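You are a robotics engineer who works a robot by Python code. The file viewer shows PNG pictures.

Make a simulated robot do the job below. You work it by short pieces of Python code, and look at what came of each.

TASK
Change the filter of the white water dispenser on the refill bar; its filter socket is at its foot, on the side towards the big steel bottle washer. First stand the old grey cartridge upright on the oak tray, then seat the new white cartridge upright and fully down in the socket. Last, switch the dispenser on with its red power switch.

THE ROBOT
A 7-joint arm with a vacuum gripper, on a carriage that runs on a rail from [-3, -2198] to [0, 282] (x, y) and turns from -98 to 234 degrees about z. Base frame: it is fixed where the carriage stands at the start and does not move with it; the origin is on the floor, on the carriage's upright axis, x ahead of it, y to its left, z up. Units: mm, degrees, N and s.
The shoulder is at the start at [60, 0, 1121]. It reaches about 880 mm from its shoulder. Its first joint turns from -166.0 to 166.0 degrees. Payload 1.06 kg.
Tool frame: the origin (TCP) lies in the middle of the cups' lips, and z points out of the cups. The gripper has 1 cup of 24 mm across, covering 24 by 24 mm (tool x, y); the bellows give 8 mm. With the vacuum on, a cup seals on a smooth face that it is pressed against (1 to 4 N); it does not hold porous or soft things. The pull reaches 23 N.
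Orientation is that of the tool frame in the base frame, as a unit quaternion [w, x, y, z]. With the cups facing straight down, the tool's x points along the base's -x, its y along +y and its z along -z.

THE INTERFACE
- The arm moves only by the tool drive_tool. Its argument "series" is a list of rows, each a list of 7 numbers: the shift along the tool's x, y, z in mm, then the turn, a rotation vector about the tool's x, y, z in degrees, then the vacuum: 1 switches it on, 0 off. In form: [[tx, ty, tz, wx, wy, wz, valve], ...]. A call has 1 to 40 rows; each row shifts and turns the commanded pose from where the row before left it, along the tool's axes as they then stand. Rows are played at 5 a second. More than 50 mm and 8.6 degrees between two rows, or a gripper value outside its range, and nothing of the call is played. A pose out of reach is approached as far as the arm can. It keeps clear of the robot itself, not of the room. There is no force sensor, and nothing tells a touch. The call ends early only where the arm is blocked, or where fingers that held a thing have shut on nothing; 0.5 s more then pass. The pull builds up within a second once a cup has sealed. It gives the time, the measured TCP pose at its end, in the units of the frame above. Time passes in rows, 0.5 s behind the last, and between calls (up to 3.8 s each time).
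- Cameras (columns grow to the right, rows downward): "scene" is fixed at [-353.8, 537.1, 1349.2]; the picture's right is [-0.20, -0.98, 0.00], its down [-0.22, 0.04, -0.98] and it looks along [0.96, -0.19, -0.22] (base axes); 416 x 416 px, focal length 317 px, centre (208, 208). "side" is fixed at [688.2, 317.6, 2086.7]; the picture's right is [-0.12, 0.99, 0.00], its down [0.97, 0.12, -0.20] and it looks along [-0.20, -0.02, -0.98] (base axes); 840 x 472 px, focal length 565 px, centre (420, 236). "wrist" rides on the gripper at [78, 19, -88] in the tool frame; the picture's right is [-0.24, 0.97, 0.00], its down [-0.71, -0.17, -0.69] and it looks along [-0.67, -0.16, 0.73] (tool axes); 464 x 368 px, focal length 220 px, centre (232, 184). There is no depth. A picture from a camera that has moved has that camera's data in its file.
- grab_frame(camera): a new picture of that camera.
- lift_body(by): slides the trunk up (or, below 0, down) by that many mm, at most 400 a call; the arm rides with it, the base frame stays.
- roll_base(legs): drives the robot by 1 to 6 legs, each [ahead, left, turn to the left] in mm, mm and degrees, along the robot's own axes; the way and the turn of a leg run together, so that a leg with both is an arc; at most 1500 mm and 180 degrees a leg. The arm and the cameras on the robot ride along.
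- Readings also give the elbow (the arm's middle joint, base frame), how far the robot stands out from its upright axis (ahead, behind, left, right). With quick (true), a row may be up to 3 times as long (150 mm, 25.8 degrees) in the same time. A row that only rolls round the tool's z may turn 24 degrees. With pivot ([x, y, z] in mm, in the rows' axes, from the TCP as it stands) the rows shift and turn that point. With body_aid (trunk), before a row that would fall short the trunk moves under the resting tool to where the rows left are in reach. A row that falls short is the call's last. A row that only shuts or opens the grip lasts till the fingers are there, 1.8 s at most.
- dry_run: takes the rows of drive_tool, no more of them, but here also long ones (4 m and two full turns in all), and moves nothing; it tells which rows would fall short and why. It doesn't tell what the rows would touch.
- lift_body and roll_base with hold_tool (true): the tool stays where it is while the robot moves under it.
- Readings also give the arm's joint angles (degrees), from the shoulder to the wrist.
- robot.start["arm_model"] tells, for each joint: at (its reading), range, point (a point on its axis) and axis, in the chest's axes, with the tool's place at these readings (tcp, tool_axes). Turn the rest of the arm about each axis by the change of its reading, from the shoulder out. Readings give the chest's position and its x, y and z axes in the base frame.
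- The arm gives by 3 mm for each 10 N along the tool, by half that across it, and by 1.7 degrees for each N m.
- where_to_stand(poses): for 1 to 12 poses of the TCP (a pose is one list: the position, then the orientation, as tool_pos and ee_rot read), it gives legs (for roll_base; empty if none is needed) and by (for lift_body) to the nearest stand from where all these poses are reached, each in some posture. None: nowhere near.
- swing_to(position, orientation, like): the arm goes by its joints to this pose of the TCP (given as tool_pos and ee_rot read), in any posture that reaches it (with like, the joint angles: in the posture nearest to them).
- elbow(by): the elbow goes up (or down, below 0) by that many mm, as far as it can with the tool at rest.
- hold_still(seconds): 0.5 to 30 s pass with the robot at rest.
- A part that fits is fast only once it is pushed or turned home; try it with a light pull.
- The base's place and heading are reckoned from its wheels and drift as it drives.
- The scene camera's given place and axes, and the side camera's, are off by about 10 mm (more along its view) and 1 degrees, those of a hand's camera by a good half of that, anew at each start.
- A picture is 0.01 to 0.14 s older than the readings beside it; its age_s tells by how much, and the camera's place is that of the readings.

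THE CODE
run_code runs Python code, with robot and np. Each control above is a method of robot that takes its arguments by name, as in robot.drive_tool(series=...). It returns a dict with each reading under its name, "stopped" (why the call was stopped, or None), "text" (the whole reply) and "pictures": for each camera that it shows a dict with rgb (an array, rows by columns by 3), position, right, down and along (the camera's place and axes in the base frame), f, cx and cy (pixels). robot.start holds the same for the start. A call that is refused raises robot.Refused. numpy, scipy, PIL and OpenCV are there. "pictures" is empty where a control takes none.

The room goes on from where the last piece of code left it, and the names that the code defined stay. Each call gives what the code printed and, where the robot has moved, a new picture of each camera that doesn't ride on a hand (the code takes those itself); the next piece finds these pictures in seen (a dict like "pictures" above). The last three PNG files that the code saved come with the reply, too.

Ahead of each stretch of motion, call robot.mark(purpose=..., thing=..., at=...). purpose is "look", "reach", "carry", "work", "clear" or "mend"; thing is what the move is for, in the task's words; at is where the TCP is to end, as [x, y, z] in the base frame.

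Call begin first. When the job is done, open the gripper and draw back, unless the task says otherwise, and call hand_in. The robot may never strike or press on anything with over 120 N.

Request:
begin()

```text
The code runs in /workdir/runs/start0.
time: 0.0
tool_pos: [348.2, -28.3, 1334.0]
ee_rot: [-0.001, 0.0, 1.0, 0.0]
joint angles: [4.6, -15.1, -0.8, 97.7, -0.2, 97.4, -5.4]
elbow: [8.7, 3.8, 1452.7]
trunk travel left (down, up): [-528.0, 62.0]
robot x, y, heading: [1.8, -1.2, 0.1]
stands out: [390.0, 223.0, 493.0, 2408.0]
chest position: [0.4, -1.0, 1120.9]
chest axes: [[1.0, 0.0, 0.0], [0.0, 1.0, 0.0], [0.0, 0.0, 1.0]]
at 0 s; pictures: scene, side
```

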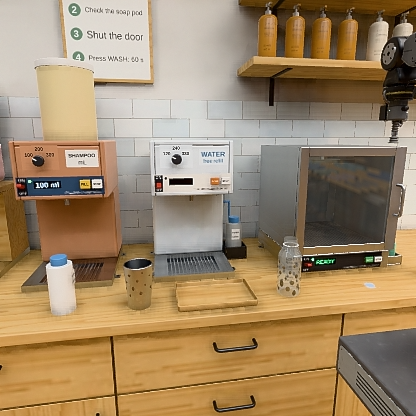

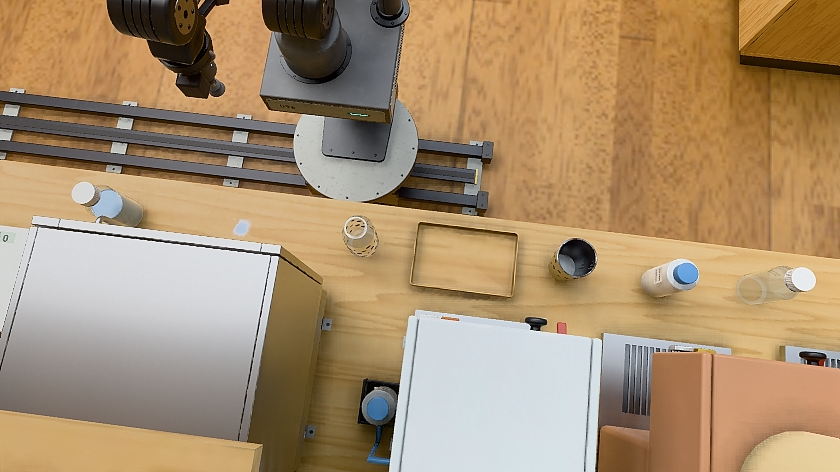

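```python
from PIL import Image
import json
print({k:v for k,v in robot.start.items() if k not in ('pictures',)})
P={}
for c in ['scene','side','wrist']:
    r=robot.grab_frame(camera=c)
    P[c]=r['pictures'][c]
    print(c,{k:v for k,v in P[c].items() if k!='rgb'})
def save(p,name,box=None,s=2):
    im=Image.fromarray(np.asarray(p['rgb']).astype(np.uint8))
    if box: im=im.crop(box)
    im=im.resize((int(im.width*s),int(im.height*s)),Image.BICUBIC); im.save(name)
save(P['scene'],'a.png',s=3); save(P['side'],'b.png',s=2); save(P['wrist'],'c.png',s=2)
```

```text
{'stopped': None, 'text': 'time: 0.0\ntool_pos: [348.2, -28.3, 1334.0]\nee_rot: [-0.001, 0.0, 1.0, 0.0]\njoint angles: [4.6, -15.1, -0.8, 97.7, -0.2, 97.4, -5.4]\nelbow: [8.7, 3.8, 1452.7]\ntrunk travel left (down, up): [-528.0, 62.0]\nrobot x, y, heading: [1.8, -1.2, 0.1]\nstands out: [390.0, 223.0, 493.0, 2408.0]\nchest position: [0.4, -1.0, 1120.9]\nchest axes: [[1.0, 0.0, 0.0], [0.0, 1.0, 0.0], [0.0, 0.0, 1.0]]', 'time': 0.0, 'tool_pos': [348.2, -28.3, 1334.0], 'ee_rot': [-0.001, 0.0, 1.0, 0.0], 'joint angles': [4.6, -15.1, -0.8, 97.7, -0.2, 97.4, -5.4], 'elbow': [8.7, 3.8, 1452.7], 'trunk travel left (down, up)': [-528.0, 62.0], 'robot x, y, heading': [1.8, -1.2, 0.1], 'stands out': [390.0, 223.0, 493.0, 2408.0], 'chest position': [0.4, -1.0, 1120.9], 'chest axes': [[1.0, 0.0, 0.0], [0.0, 1.0, 0.0], [0.0, 0.0, 1.0]], 'arm_model': {'at': [4.63, -15.06, -0.78, 97.69, -0.21, 97.37, -5.41], 'range': [[-164.0, 164.0], [-84.0, 118.0], [-147.0, 147.0], [2.0, 147.0], [-164.0, 164.0], [-115.0, 115.0], [-172.0, 172.0]], 'point': [[60.0, 0.0, -163.7], [60.0, 0.0, 0.0], [34.3, 2.1, 96.0], [9.7, 3.6, 329.6], [114.8, -6.5, 380.5], [348.2, -28.6, 410.9], [348.2, -28.6, 340.9]], 'axis': [[0.0, 0.0, -1.0], [0.0807, 0.9967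, 0.0], [-0.259, 0.021, 0.9657], [0.0939, 0.9956, 0.0035], [0.9873, -0.0936, 0.1283], [0.0943, 0.9955, 0.0], [0.0, 0.0, -1.0]], 'slides': [False, False, False, False, False, False, False], 'tcp': [348.2, -28.7, 212.9], 'tool_axes': [[-1.0, 0.0, 0.0], [0.0, 1.0, 0.0], [0.0, 0.0, -1.0]]}}
scene {'position': array([-353.8,  537.1, 1349.2]), 'right': array([-0.1953, -0.9807,  0.    ]), 'down': array([-0.2171,  0.0432, -0.9752]), 'along': array([ 0.9564, -0.1905, -0.2213]), 'f': 316.8, 'cx': 208.0, 'cy': 208.0, 'age_s': 0.106}
side {'position': array([ 688.2,  317.6, 2086.7]), 'right': array([-0.1198,  0.9928,  0.    ]), 'down': array([ 0.9727,  0.1174, -0.2003]), 'along': array([-0.1989, -0.024 , -0.9797]), 'f': 564.6, 'cx': 420.0, 'cy': 236.0, 'age_s': 0.118}
wrist {'position': array([ 269.8,   -9.1, 1423.2]), 'right': array([2.356e-01, 9.718e-01, 5.000e-04]), 'down': array([ 0.7083, -0.172 ,  0.6846]), 'along': array([ 0.6654, -0.1609, -0.7289]), 'f': 219.5, 'cx': 232.0, 'cy': 184.0, 'age_s': 0.052}
at 0 s; pictures: a.png, b.png, c.png
```

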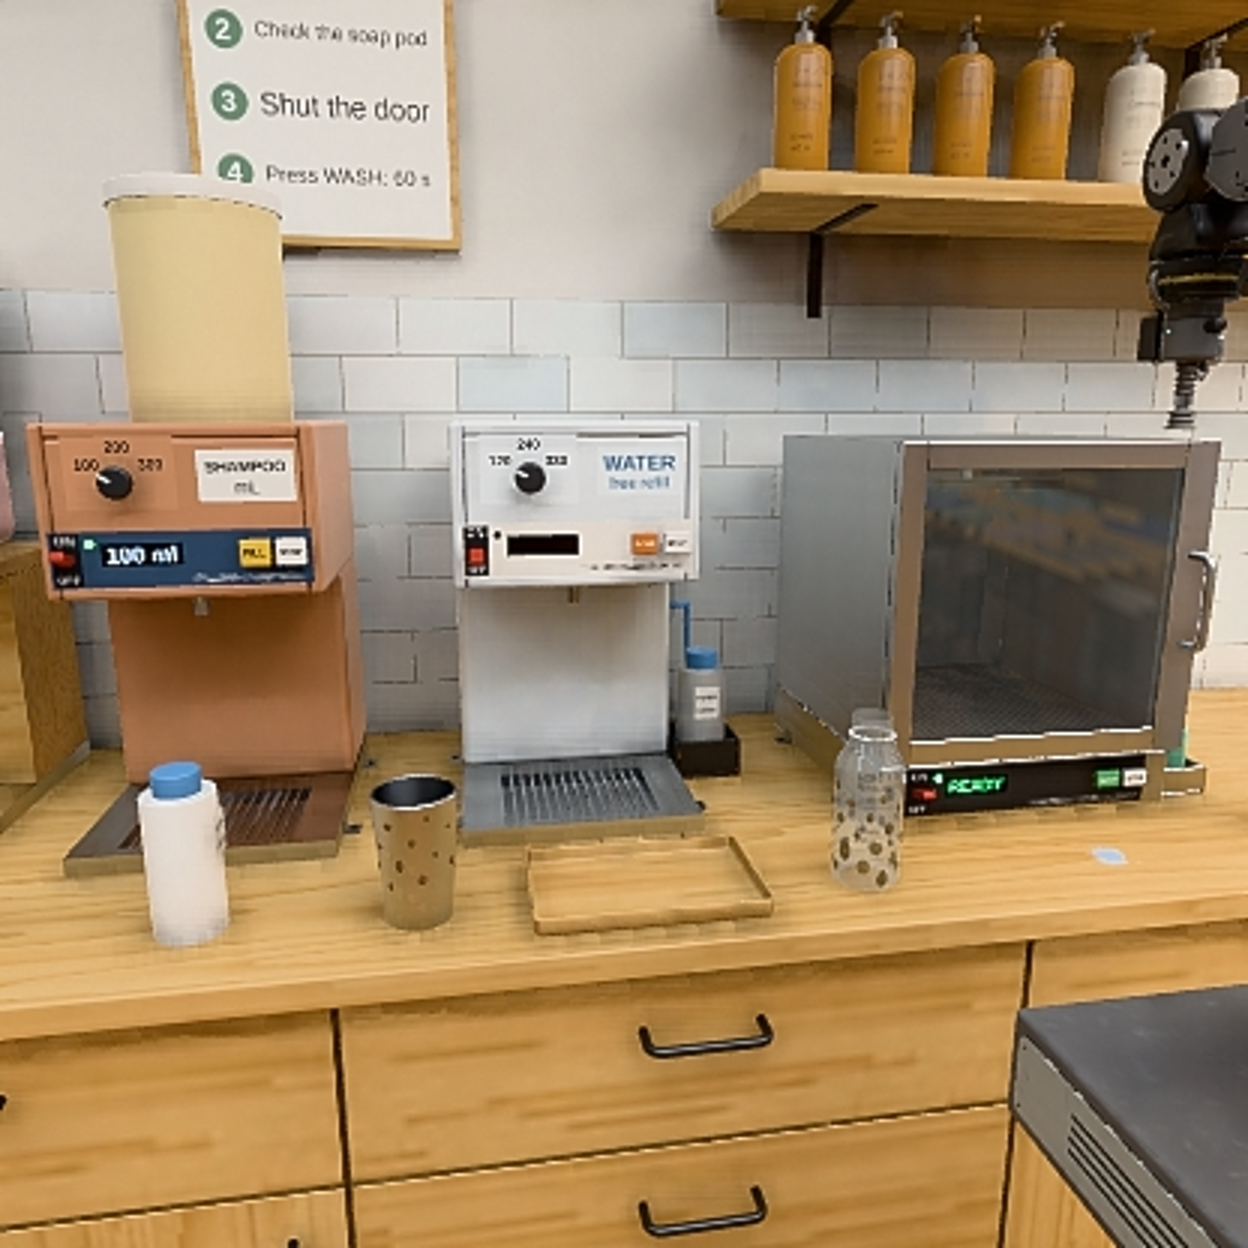

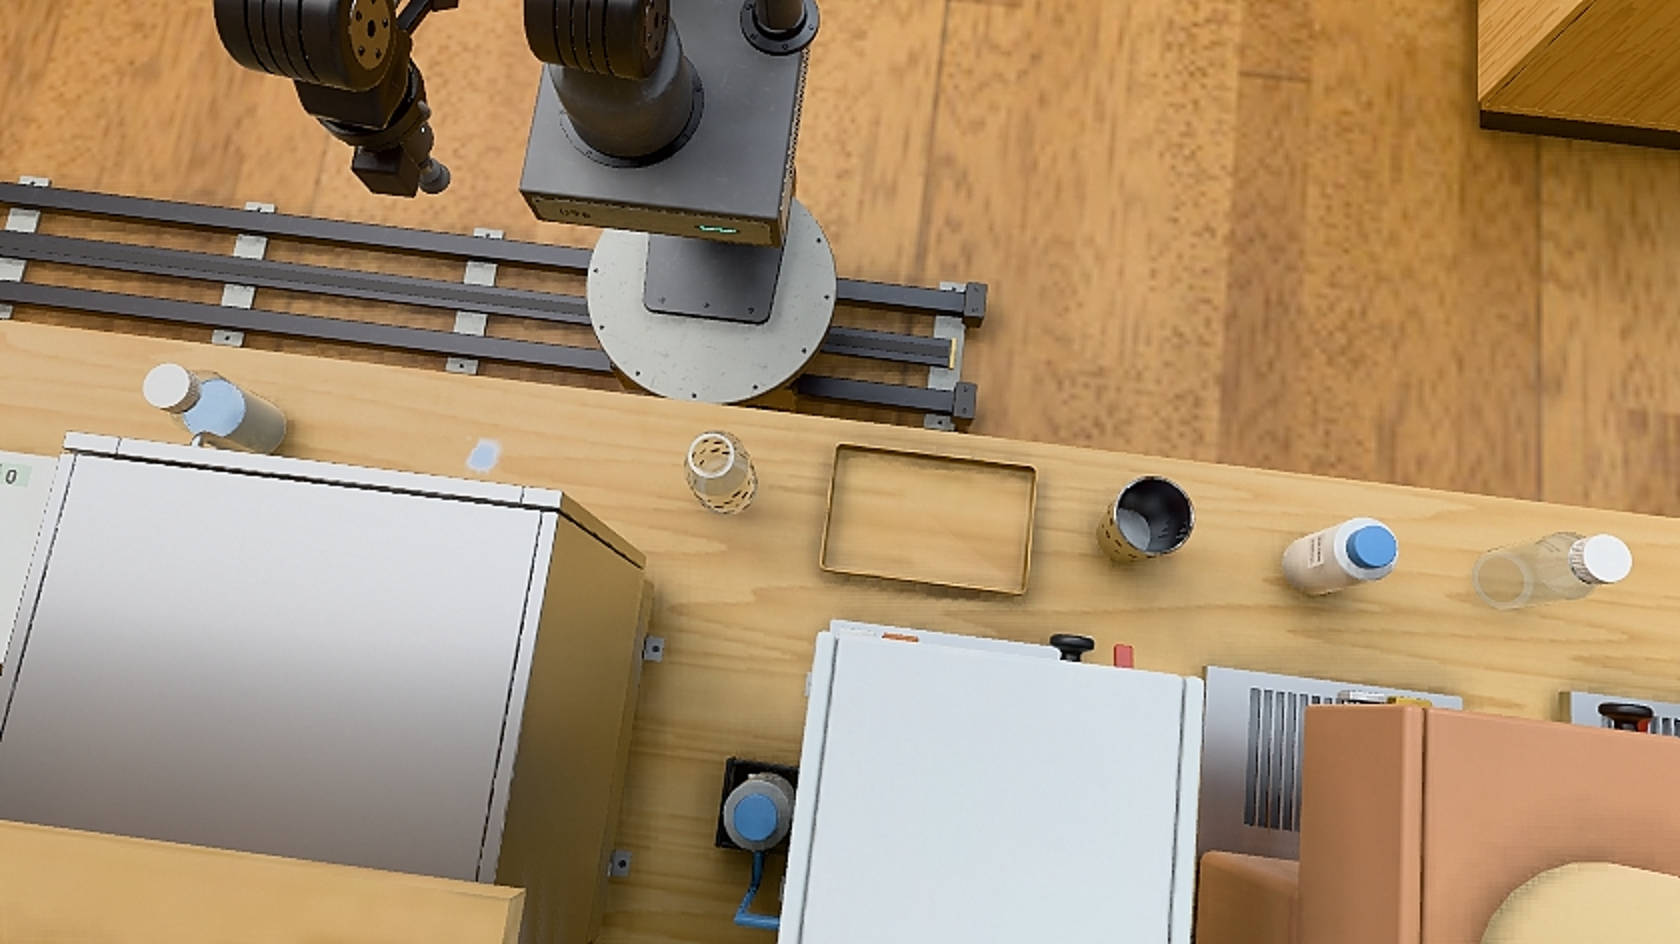

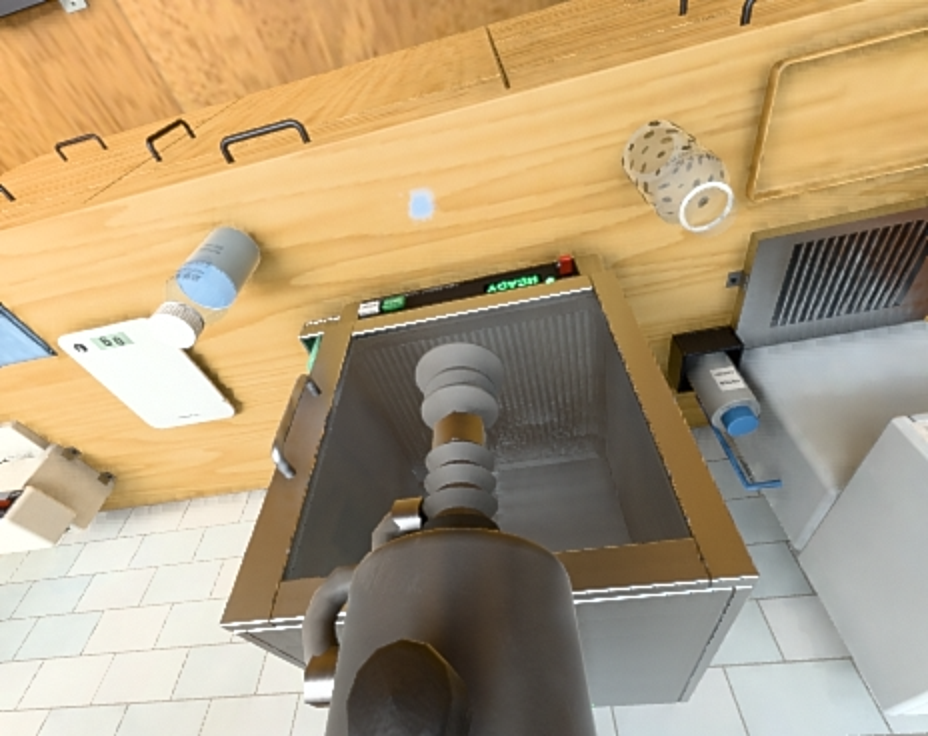

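```python
from PIL import ImageDraw
def zoom(p,box,s,name=None,grid=10):
    im=Image.fromarray(np.asarray(p['rgb']).astype(np.uint8)).crop(box)
    im=im.resize((im.width*s,im.height*s),Image.BICUBIC)
    d=ImageDraw.Draw(im)
    if grid:
        for x in range((box[0]//grid+1)*grid,box[2],grid):
            X=(x-box[0])*s; d.line([(X,0),(X,8)],fill=(255,0,0)); d.text((X+2,8),str(x),fill=(255,0,0))
            for y in range((box[1]//grid+1)*grid,box[3],grid):
                Y=(y-box[1])*s; d.ellipse([X-1,Y-1,X+1,Y+1],fill=(255,0,0))
        for y in range((box[1]//grid+1)*grid,box[3],grid):
            Y=(y-box[1])*s; d.line([(0,Y),(8,Y)],fill=(255,0,0)); d.text((10,Y-4),str(y),fill=(255,0,0))
    if name: im.save(name)
    return im
def cat(ims,name):
    W=sum(i.width for i in ims);H=max(i.height for i in ims)
    o=Image.new('RGB',(W,H));x=0
    for i in ims: o.paste(i,(x,0));x+=i.width
    o.save(name)
cat([zoom(P['scene'],(205,190,265,270),10),zoom(P['scene'],(30,245,100,325),10)],'a.png')
cat([zoom(P['side'],(345,370,415,472),9),zoom(P['side'],(630,245,710,310),9)],'b.png')
cat([zoom(P['scene'],(145,135,240,200),9),zoom(P['side'],(520,305,610,360),8)],'c.png')
```

```text
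at 0 s; pictures: a.png, b.png, c.png
```

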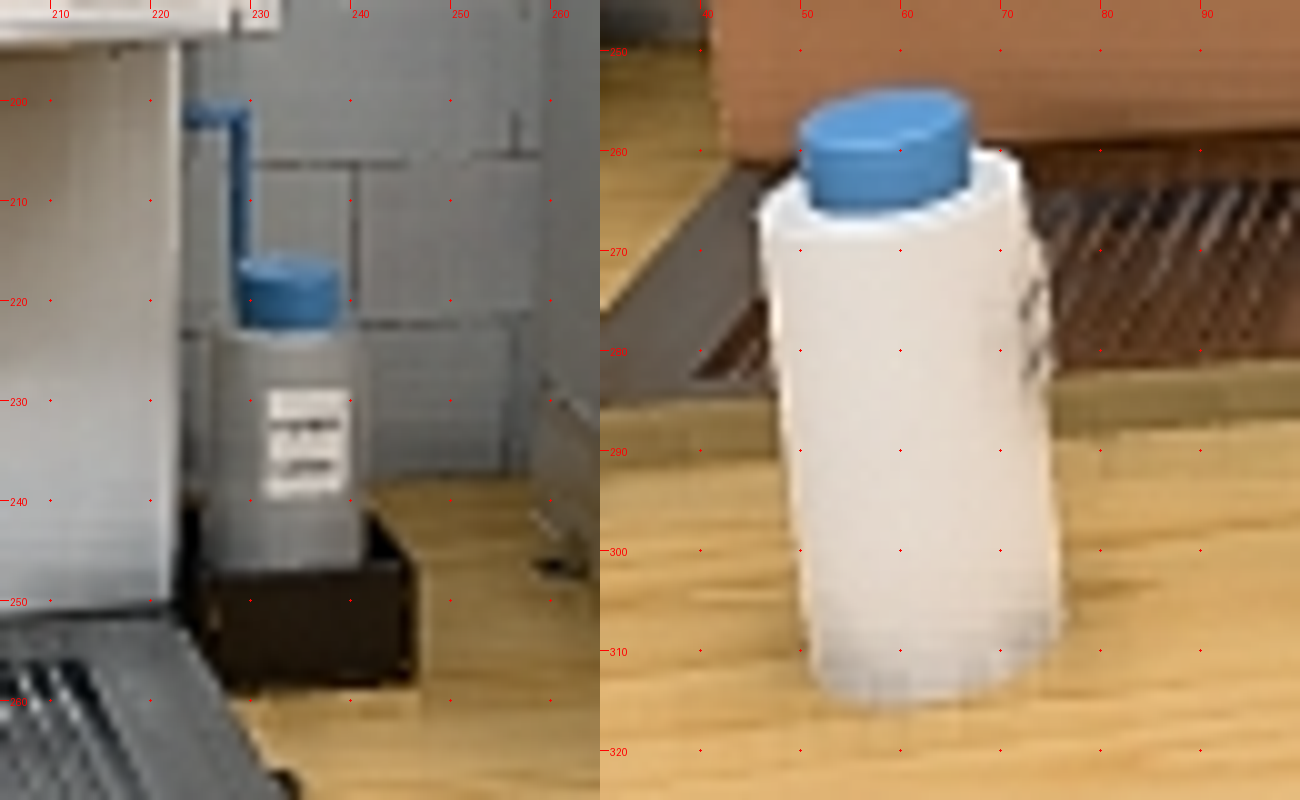

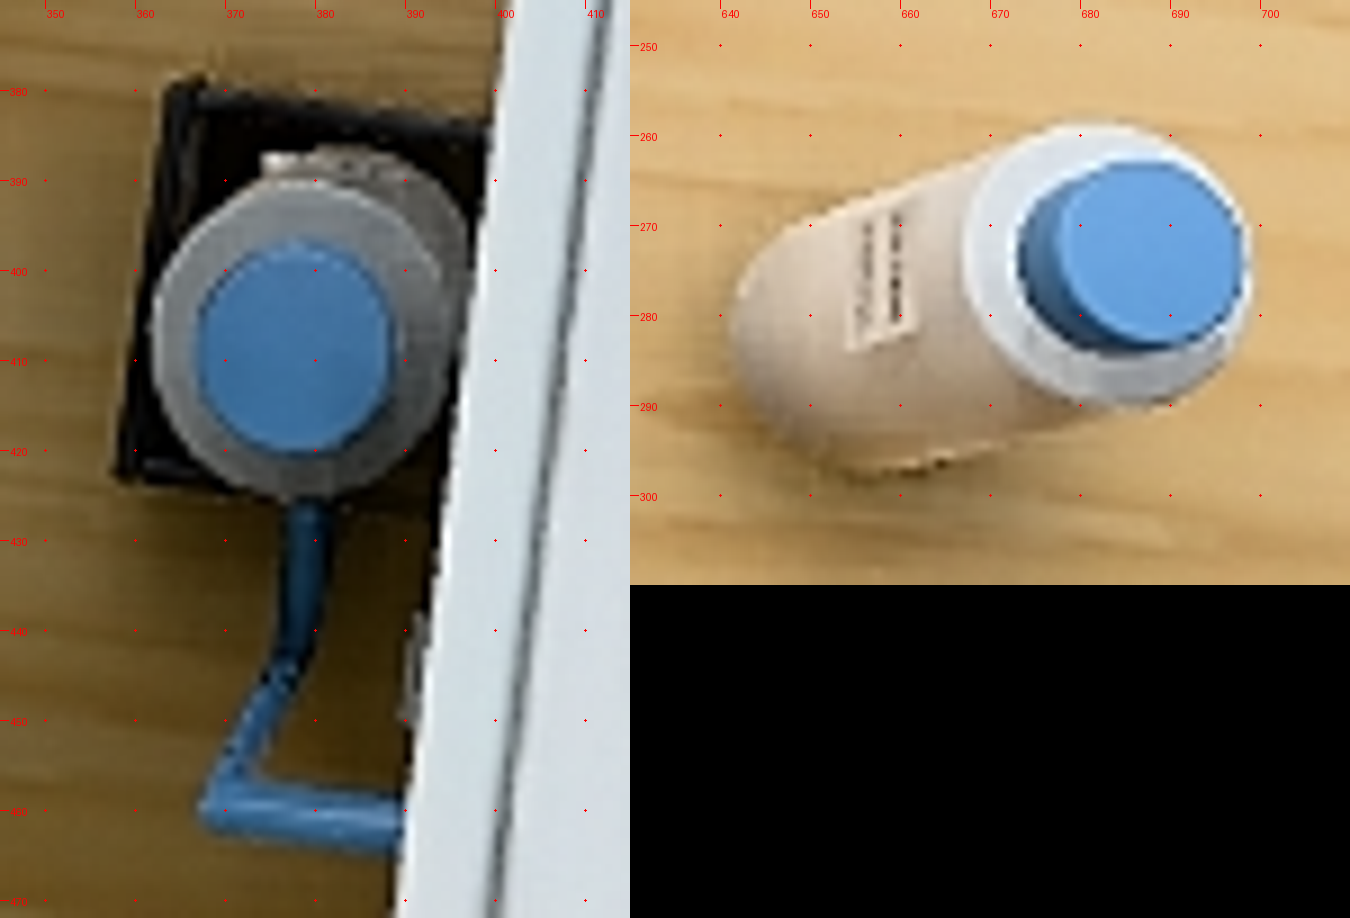

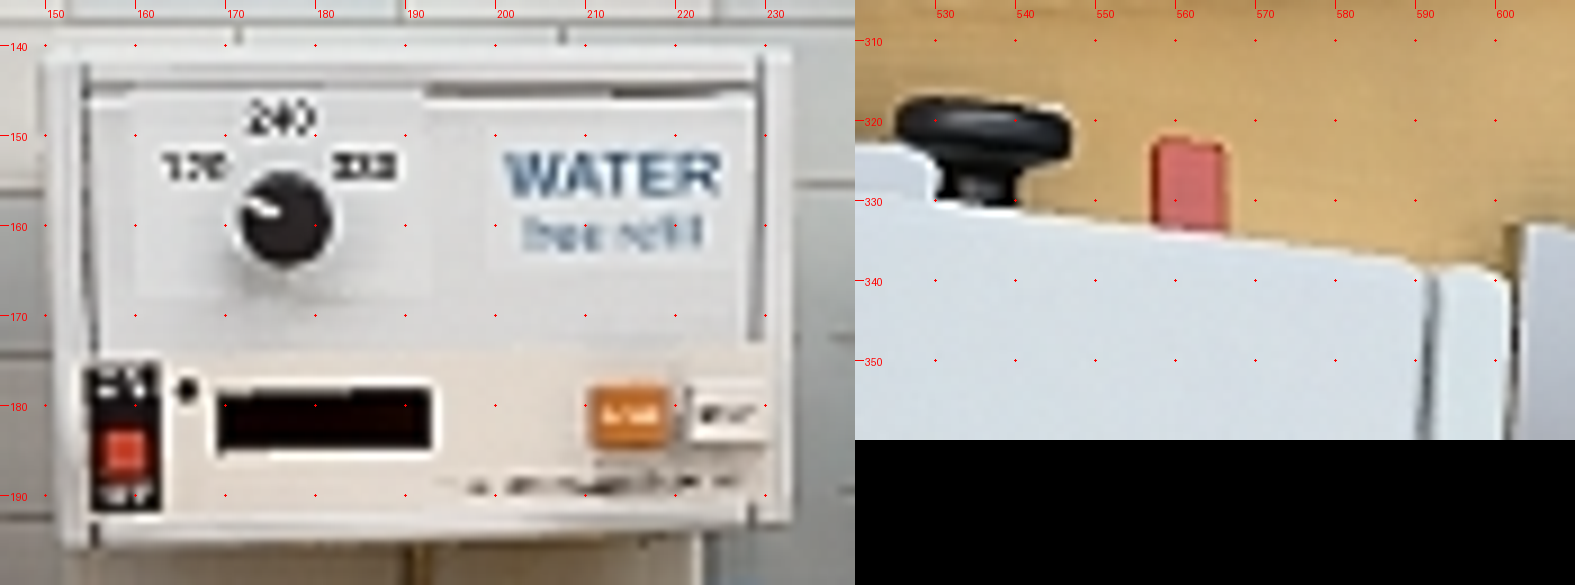

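```python
cat([zoom(P['scene'],(165,230,315,320),8)],'a.png')
cat([zoom(P['side'],(330,200,540,330),7)],'b.png')
cat([zoom(P['wrist'],(290,0,464,260),6)],'c.png')
```

```text
at 0 s; pictures: a.png, b.png, c.png
```

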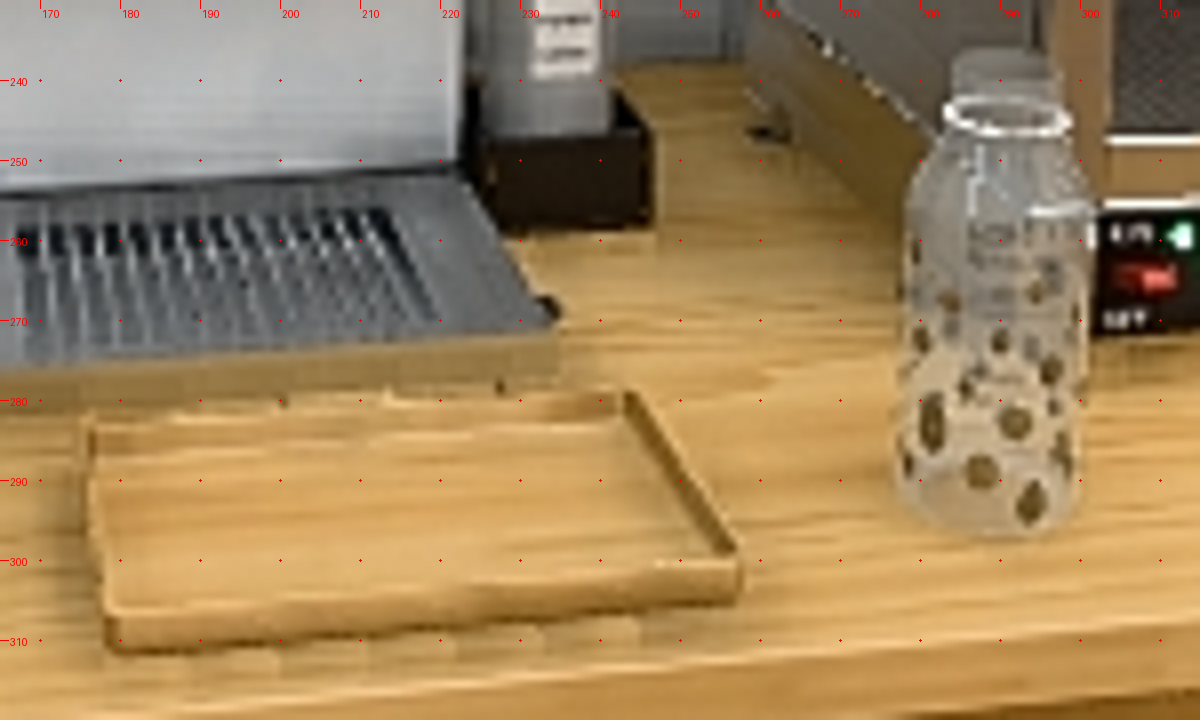

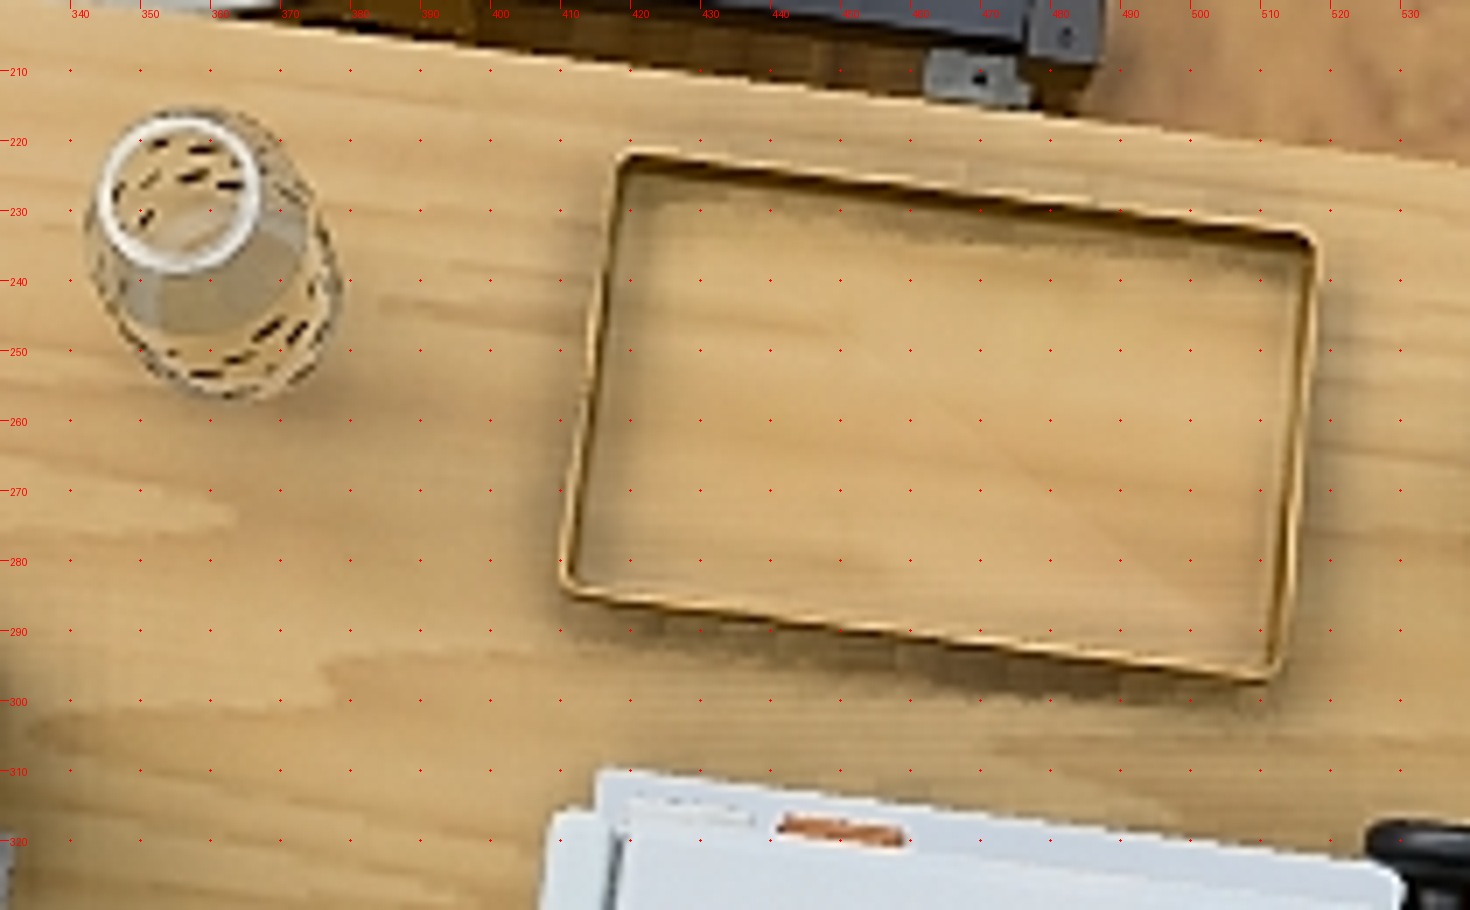

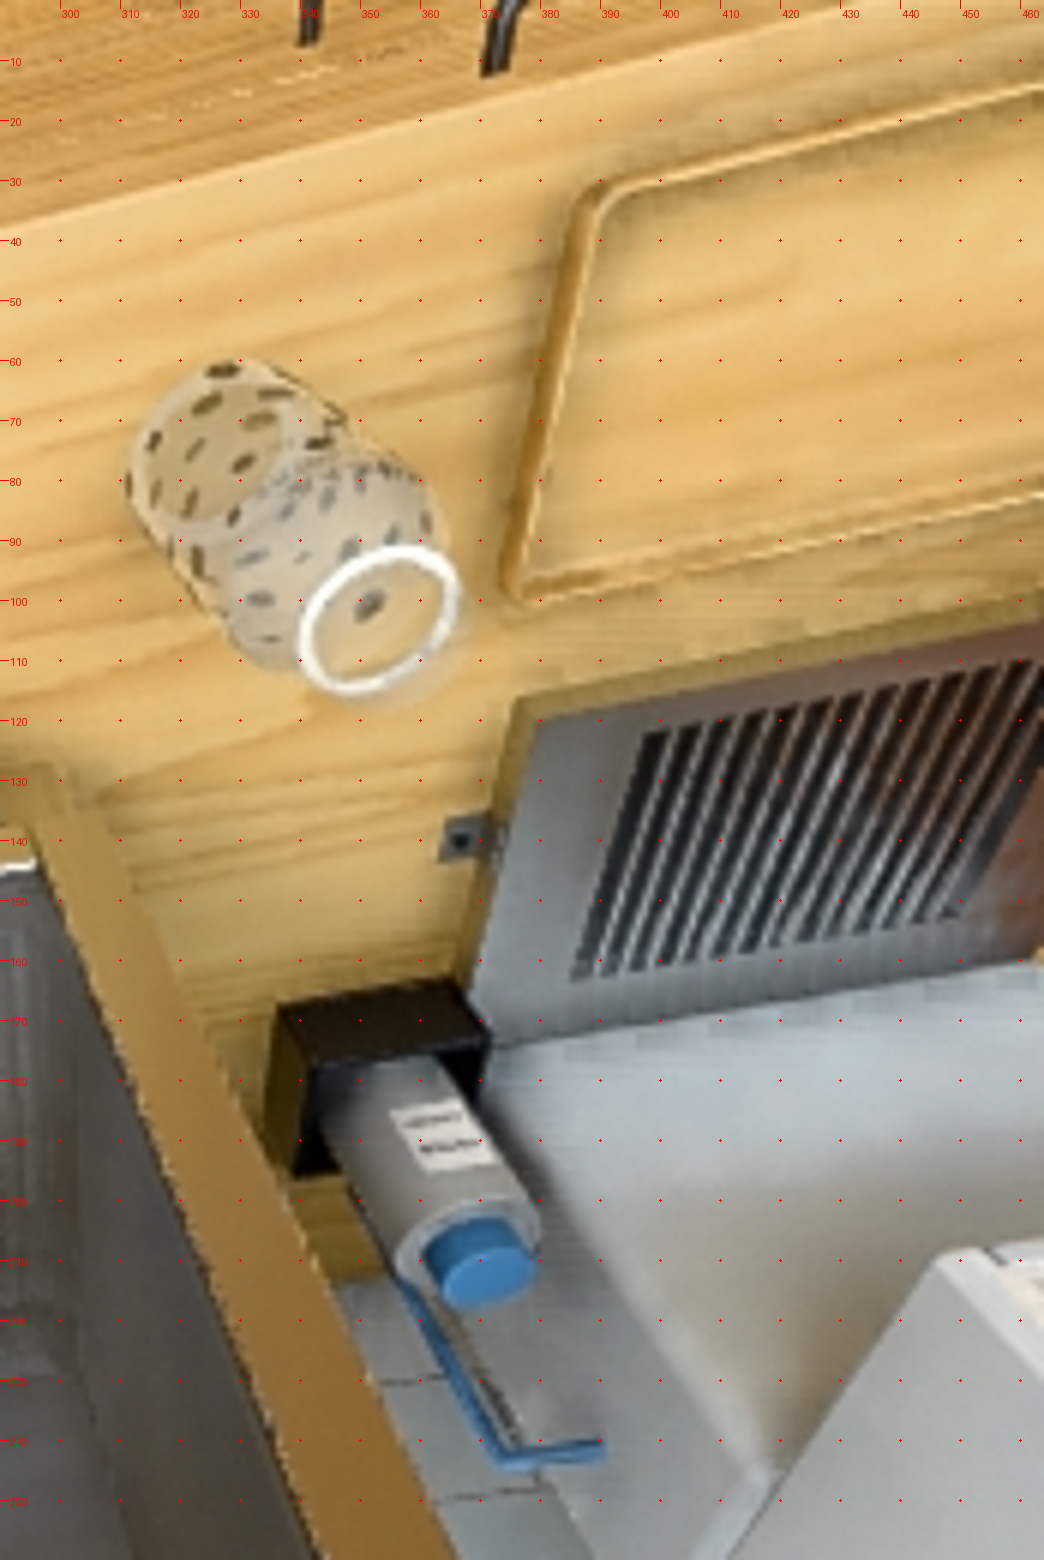

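```python
def proj(p,X):
    d=np.asarray(X,float)-p['position']
    z=d@p['along']
    return np.stack([p['cx']+p['f']*(d@p['right'])/z,p['cy']+p['f']*(d@p['down'])/z],-1)
def ray(p,uv):
    d=p['along']+p['right']*(uv[0]-p['cx'])/p['f']+p['down']*(uv[1]-p['cy'])/p['f']
    return p['position'],d/np.linalg.norm(d)
def tri(obs):
    A=np.zeros((3,3));b=np.zeros(3)
    for p,uv in obs:
        o,d=ray(p,uv);M=np.eye(3)-np.outer(d,d);A+=M;b+=M@o
    X=np.linalg.solve(A,b)
    return X.round(1),[ (proj(p,X)-uv).round(1) for p,uv in obs]
def hit(p,uv,z,ax=2):
    o,d=ray(p,uv); return o+d*(z-o[ax])/d[ax]
for c in P: print(c,proj(P[c],robot.start['tool_pos']))
cat([zoom(P['scene'],(370,85,416,160),10),zoom(P['side'],(165,40,235,110),10)],'a.png')
cat([zoom(P['scene'],(250,135,416,300),5),zoom(P['wrist'],(190,85,270,250),6)],'b.png')
cat([zoom(P['side'],(20,200,340,300),5)],'c.png')
```

```text
scene [376.98930264 142.40777142]
side [209.89095453  82.89371823]
wrist [231.57638293 179.92442855]
at 0 s; pictures: a.png, b.png, c.png
```

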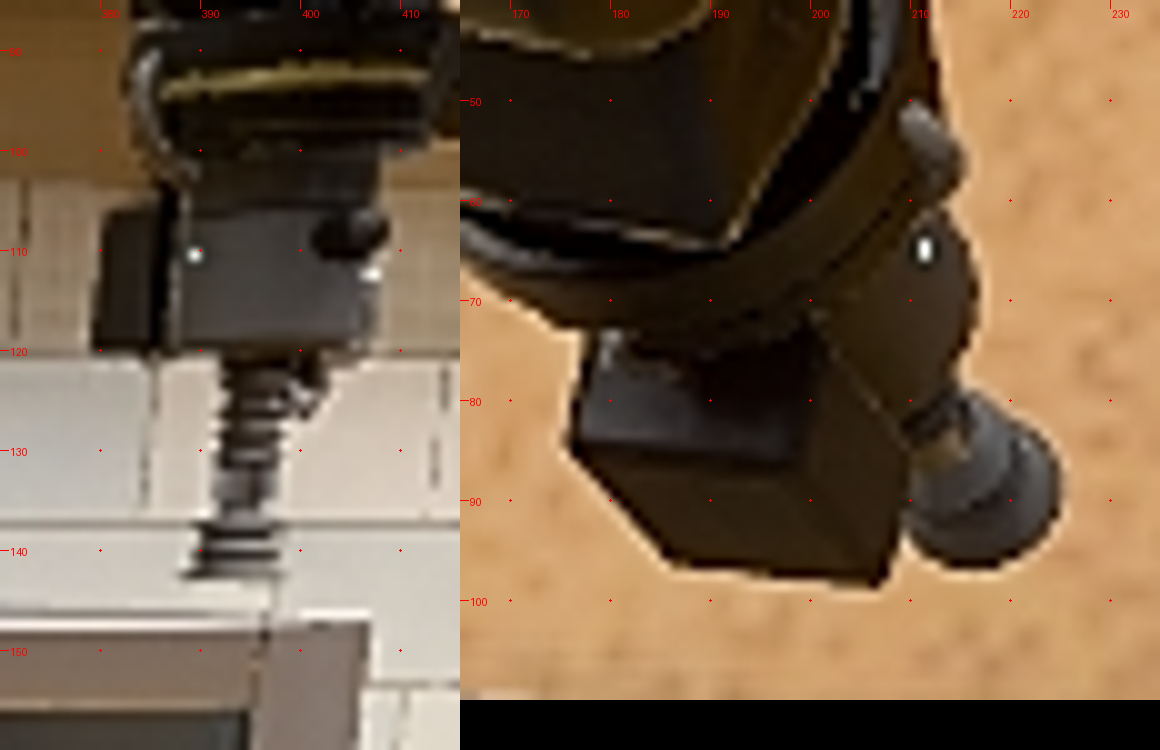

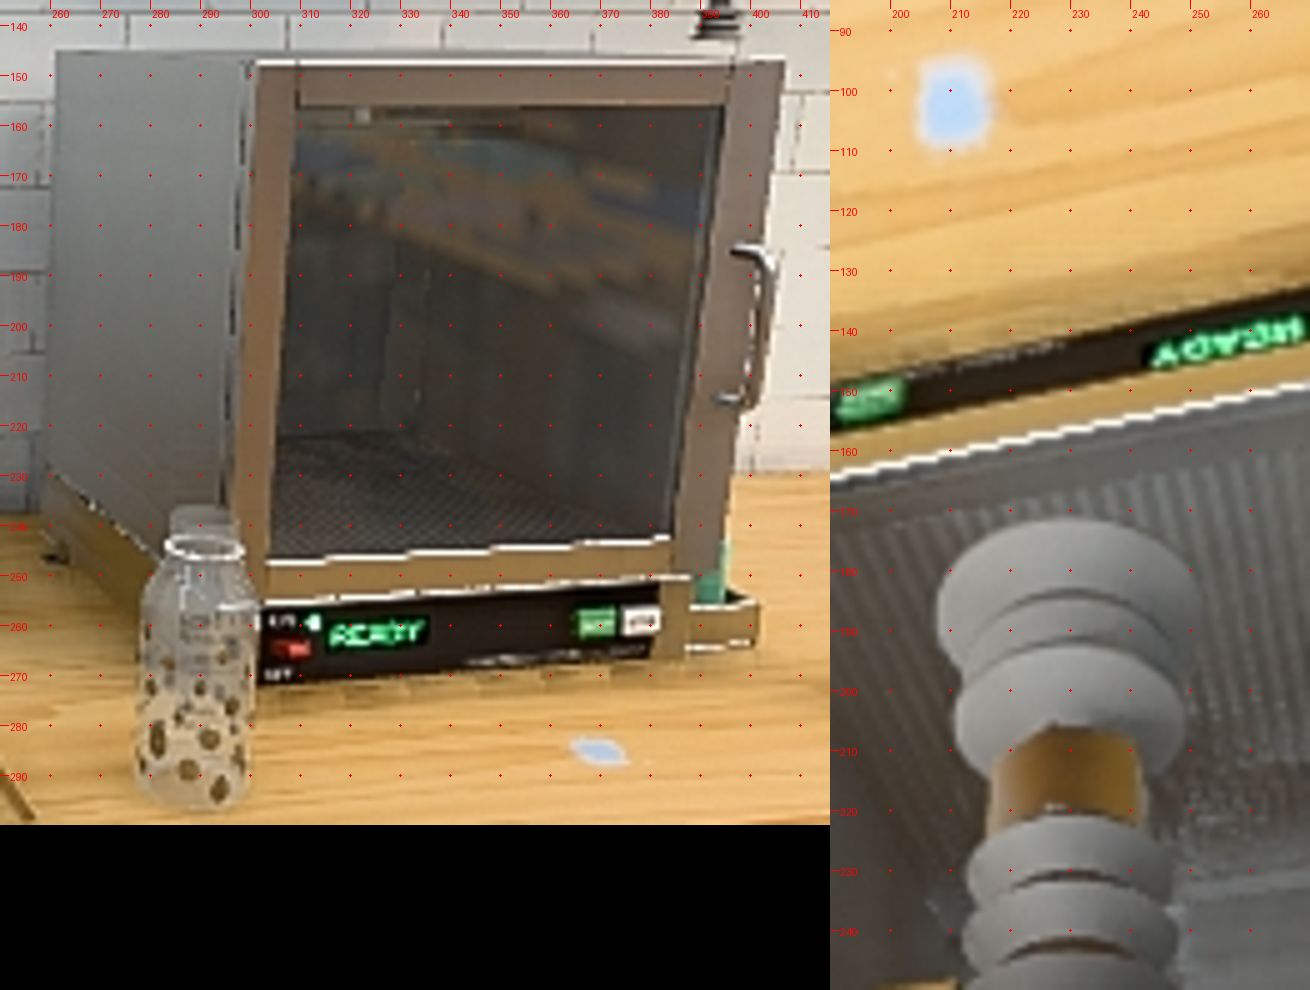

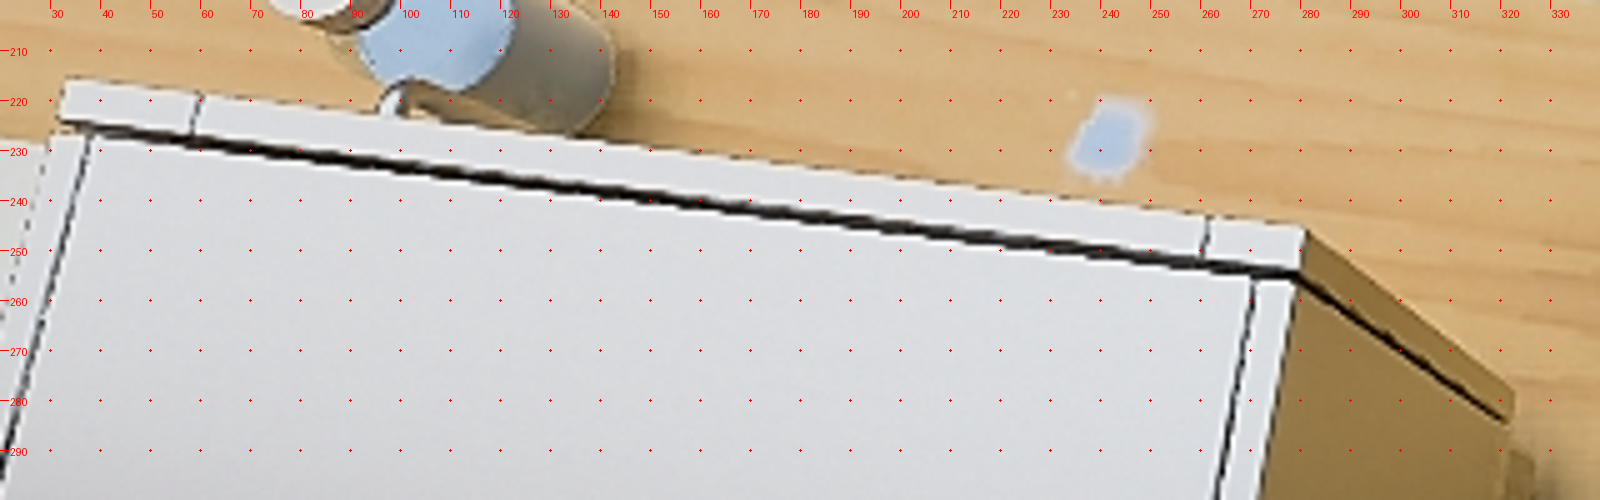

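```python
cat([zoom(P['wrist'],(340,265,400,315),10),zoom(P['wrist'],(100,285,160,335),10)],'a.png')
cat([zoom(P['wrist'],(325,155,395,255),12)],'b.png')
cat([zoom(P['scene'],(115,250,165,315),10),zoom(P['side'],(540,230,605,290),10)],'c.png')
```

```text
at 0 s; pictures: a.png, b.png, c.png
```

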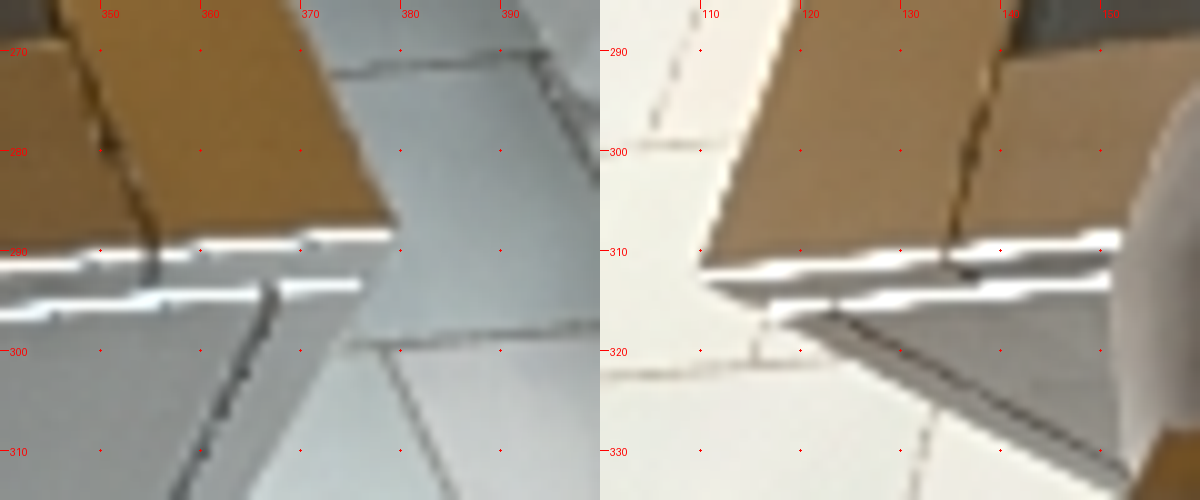

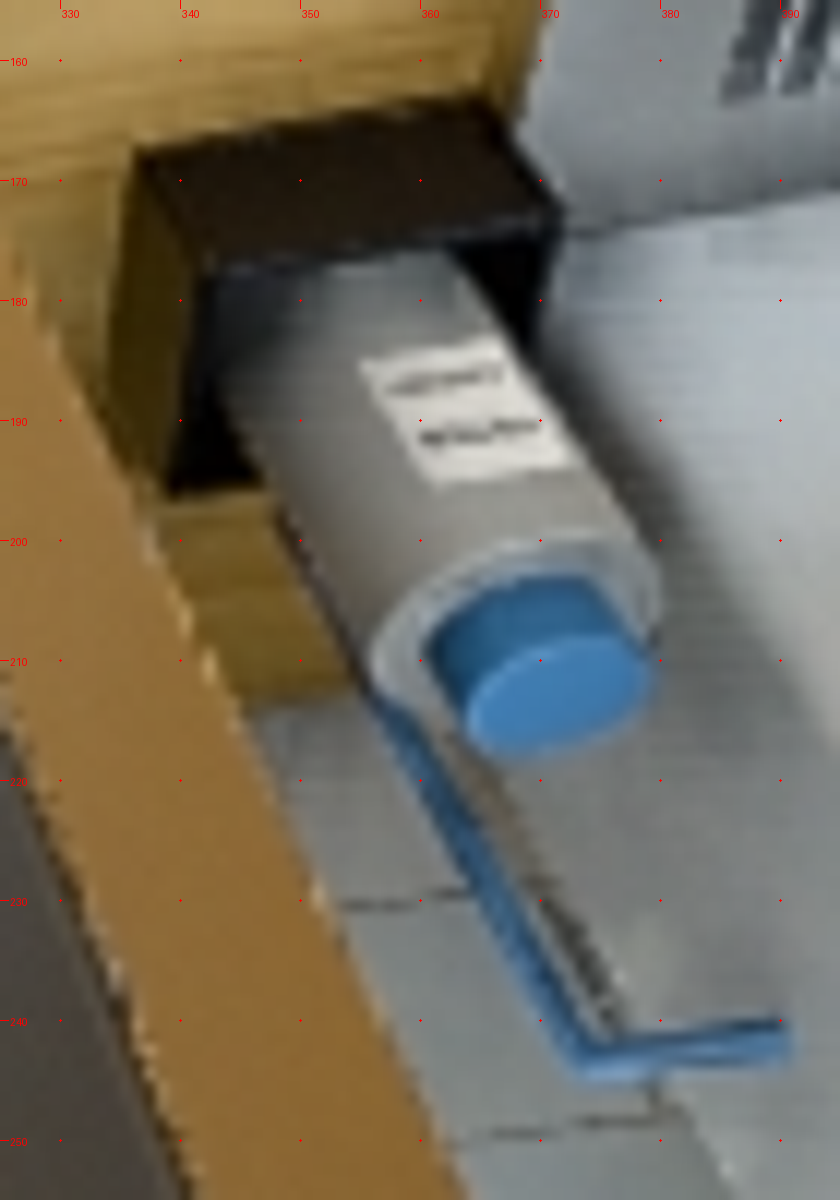

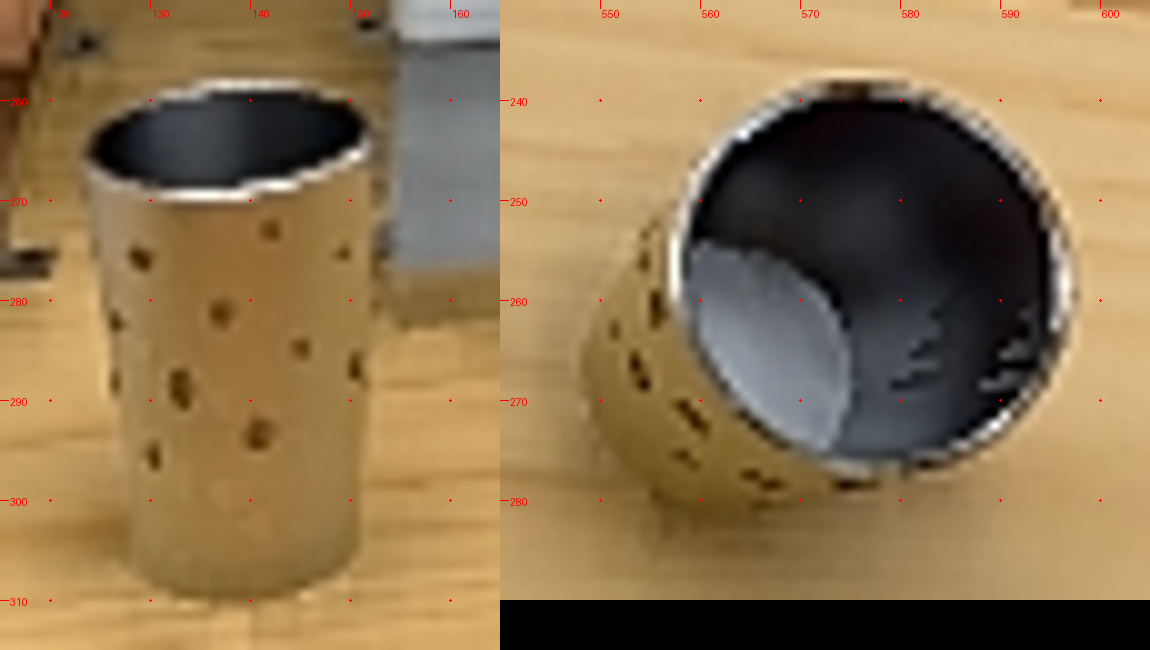

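```python
from scipy.spatial.transform import Rotation as Rot
from scipy.optimize import least_squares
def q2R(q): return Rot.from_quat([q[1],q[2],q[3],q[0]]).as_matrix()
def R2q(R):
    q=Rot.from_matrix(R).as_quat(); return [float(q[3]),float(q[0]),float(q[1]),float(q[2])]
def corr(p,e):
    # e: shift (cam axes), rotvec deg (cam axes)
    M=np.stack([p['right'],p['down'],p['along']],1)
    u,_,vt=np.linalg.svd(M);M=u@vt
    M2=M@Rot.from_rotvec(np.radians(e[3:6])).as_matrix()
    q=dict(p);q['position']=p['position']+M@e[:3];q['right'],q['down'],q['along']=M2.T
    return q
V={'scene':('scene',P['scene']),'side':('side',P['side']),'w0':('wrist',P['wrist'])}
OBS={
'spot':{'scene':(369.8,285.2),'side':(241.5,227.5),'w0':(210.6,102.3)},
'wTL':{'scene':(301.3,147.2),'side':(281,245.5),'w0':(379.7,288)},
'wTR':{'scene':(407,147.2),'side':(33,215.3),'w0':(110,312.3)},
'ring':{'scene':(290.8,244.5),'side':(355.5,227.7),'w0':(353.2,103.4)},
'old':{'scene':(233.9,217.0),'side':(377.6,408.6),'w0':(371.4,212.9)},
'new':{'scene':(58.4,256.9),'side':(687.8,273)},
'tNR':{'scene':(257.7,300),'side':(418,221),'w0':(389.5,31.5)},
'tFR':{'scene':(244.3,278.7),'side':(409.5,285),'w0':(376,101.3)},
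'tNL':{'scene':(178,306.7),'side':(518.5,233)},
'tFL':{'scene':(175.5,282.5),'side':(512.5,298)},
'sNR':{'scene':(246.5,246.3),'side':(363.5,378.5),'w0':(341.7,177.3)},
'sFR':{'side':(357.7,423.5),'w0':(338.5,196.5)},
'sNRb':{'scene':(246.7,258.3),'w0':(336,167.3)},
'pipe':{'scene':(229,201.5),'side':(369,459.5),'w0':(374,243.5)},
'dTL':{'scene':(150,140.5),'side':(601.5,338.5)},
'dTR':{'scene':(233,140.5),'side':(409,316)},
'sw':{'scene':(158.7,185.5),'side':(561.7,322.5)},
'knob':{'scene':(176.7,159.3),'side':(536,319)},
'cup':{'scene':(137.8,263.9),'side':(577,257.9)},
'tcp0':{'scene':(393.2,142.7),'side':(216.8,89.0),'w0':(229.7,186.3)},
}
KNOWN={'tcp0':np.array(robot.start['tool_pos'])}
SAME=[('wTL','wTR',2),('tNR','tFR',2),('tNR','tNL',2),('tNR','tFL',2),('dTL','dTR',2),('sNR','sFR',2),('sNRb','spot',2),('sNRb','sNR',0),('sNRb','sNR',1)]
def BA(verbose=True,sig=0.6):
    names=[n for n in OBS if n not in KNOWN]
    X0=[tri([(V[v][1],np.array(uv)) for v,uv in OBS[n].items()])[0] for n in names]
    cams=['scene','side','wrist']
    def un(x):
        E={c:x[6*i:6*i+6] for i,c in enumerate(cams)}
        X={n:x[18+3*i:21+3*i] for i,n in enumerate(names)};X.update(KNOWN)
        return E,X
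    def f(x):
        E,X=un(x);r=[]
        C={v:corr(p,E[c]) for v,(c,p) in V.items()}
        for n in OBS:
            for v,uv in OBS[n].items(): r+=list((proj(C[v],X[n])-uv)/sig)
        for a,b,k in SAME: r.append((X[a][k]-X[b][k])/0.7)
        for c in cams:
            s=np.array([8,8,14,.9,.9,.9])*(0.6 if c=='wrist' else 1)
            r+=list(E[c]/s)
        return np.array(r)
    s=least_squares(f,np.concatenate([np.zeros(18)]+X0),loss='soft_l1',f_scale=2)
    E,X=un(s.x)
    cov=np.linalg.inv(s.jac.T@s.jac);sd=np.sqrt(np.diag(cov))
    if verbose:
        for c in cams: print(c,E[c].round(2))
        for n in OBS:
            i=names.index(n) if n in names else None
            print(n,X[n].round(1),'' if i is None else sd[18+3*i:21+3*i].round(1),{v:tuple((proj(corr(V[v][1],E[V[v][0]]),X[n])-uv).round(1).tolist()) for v,uv in OBS[n].items()})
    return E,X
np.set_printoptions(suppress=True)
E,X=BA()
```

```text
scene [-3.23  0.88 14.52  0.34 -1.53 -0.4 ]
side [-3.23  2.77 -7.25  0.53 -0.25  0.17]
wrist [ 0.62 -3.49 -1.72  0.02  0.21  0.03]
spot [ 466.8 -107.1  902.2] [2.7 2.1 5.4] {'scene': (0.0, 0.0), 'side': (0.1, 0.1), 'w0': (-0.1, 0.0)}
wTL [ 564.8   99.6 1318.4] [2.5 2.1 1.4] {'scene': (0.1, 0.1), 'side': (-0.3, 0.1), 'w0': (0.2, -0.0)}
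wTR [ 563.  -257.2 1318.5] [3.  2.8 1.5] {'scene': (0.1, -0.3), 'side': (0.1, 0.2), 'w0': (-0.1, -0.2)}
ring [ 469.6  160.4 1049.6] [2.5 2.5 3.6] {'scene': (-0.4, -0.4), 'side': (0.2, -0.1), 'w0': (-0.3, -0.1)}
old [ 791.   245.6 1053.6] [5.2 4.4 4.3] {'scene': (-0.2, -0.0), 'side': (-0.2, 0.0), 'w0': (0.1, -0.1)}
new [ 482.6  787.6 1046.6] [5.6 8.8 4.1] {'scene': (-0.2, -0.1), 'side': (-0.1, 0.0)}
tNR [410.7 271.1 916.6] [3.1 3.5 4.9] {'scene': (0.5, 0.1), 'side': (-0.1, -0.2), 'w0': (0.5, 0.3)}
tFR [549.4 271.  916.6] [3.7 3.9 4.9] {'scene': (-0.3, -0.4), 'side': (0.4, -0.2), 'w0': (-0.6, -0.0)}
tNL [412.2 487.6 916.6] [4.2 5.7 4.9] {'scene': (0.1, 0.0), 'side': (0.1, 0.0)}
tFL [552.  485.7 916.8] [4.6 6.  4.9] {'scene': (-0.3, 0.4), 'side': (-0.2, 0.1)}
sNR [748.1 203.8 947.8] [5.1 4.  5.2] {'scene': (0.3, 0.4), 'side': (-0.0, 0.2), 'w0': (-0.0, -0.1)}
sFR [832.8 203.8 947.7] [5.9 4.4 5.2] {'side': (-0.3, -0.1), 'w0': (0.5, 0.3)}
sNRb [748.1 203.7 902.1] [5.1 4.  5.4] {'scene': (-0.2, -0.2), 'w0': (0.1, -0.1)}
pipe [ 868.8  245.8 1098.7] [5.9 4.7 4.1] {'scene': (0.1, -0.2), 'side': (0.1, 0.0), 'w0': (-0.1, -0.0)}
dTL [ 641.6  545.5 1337.8] [4.5 6.4 2.5] {'scene': (0.0, 0.0), 'side': (0.0, 0.0)}
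dTR [ 642.2  290.6 1337.8] [3.6 4.  2.4] {'scene': (0.1, -0.0), 'side': (0.1, 0.0)}
sw [ 615.4  523.5 1205.6] [4.4 6.2 3. ] {'scene': (0.4, 0.1), 'side': (0.2, 0.0)}
knob [ 621.5  468.6 1282.8] [4.1 5.6 2.8] {'scene': (0.0, 0.0), 'side': (0.0, 0.0)}
cup [ 472.2  588.4 1017.8] [4.6 6.7 4.1] {'scene': (-0.1, -0.0), 'side': (-0.0, -0.0)}
tcp0 [ 348.2  -28.3 1334. ]  {'scene': (-0.3, 0.3), 'side': (-0.0, -0.2), 'w0': (-0.0, 0.0)}
at 0 s; pictures: none, as the robot has not moved
```

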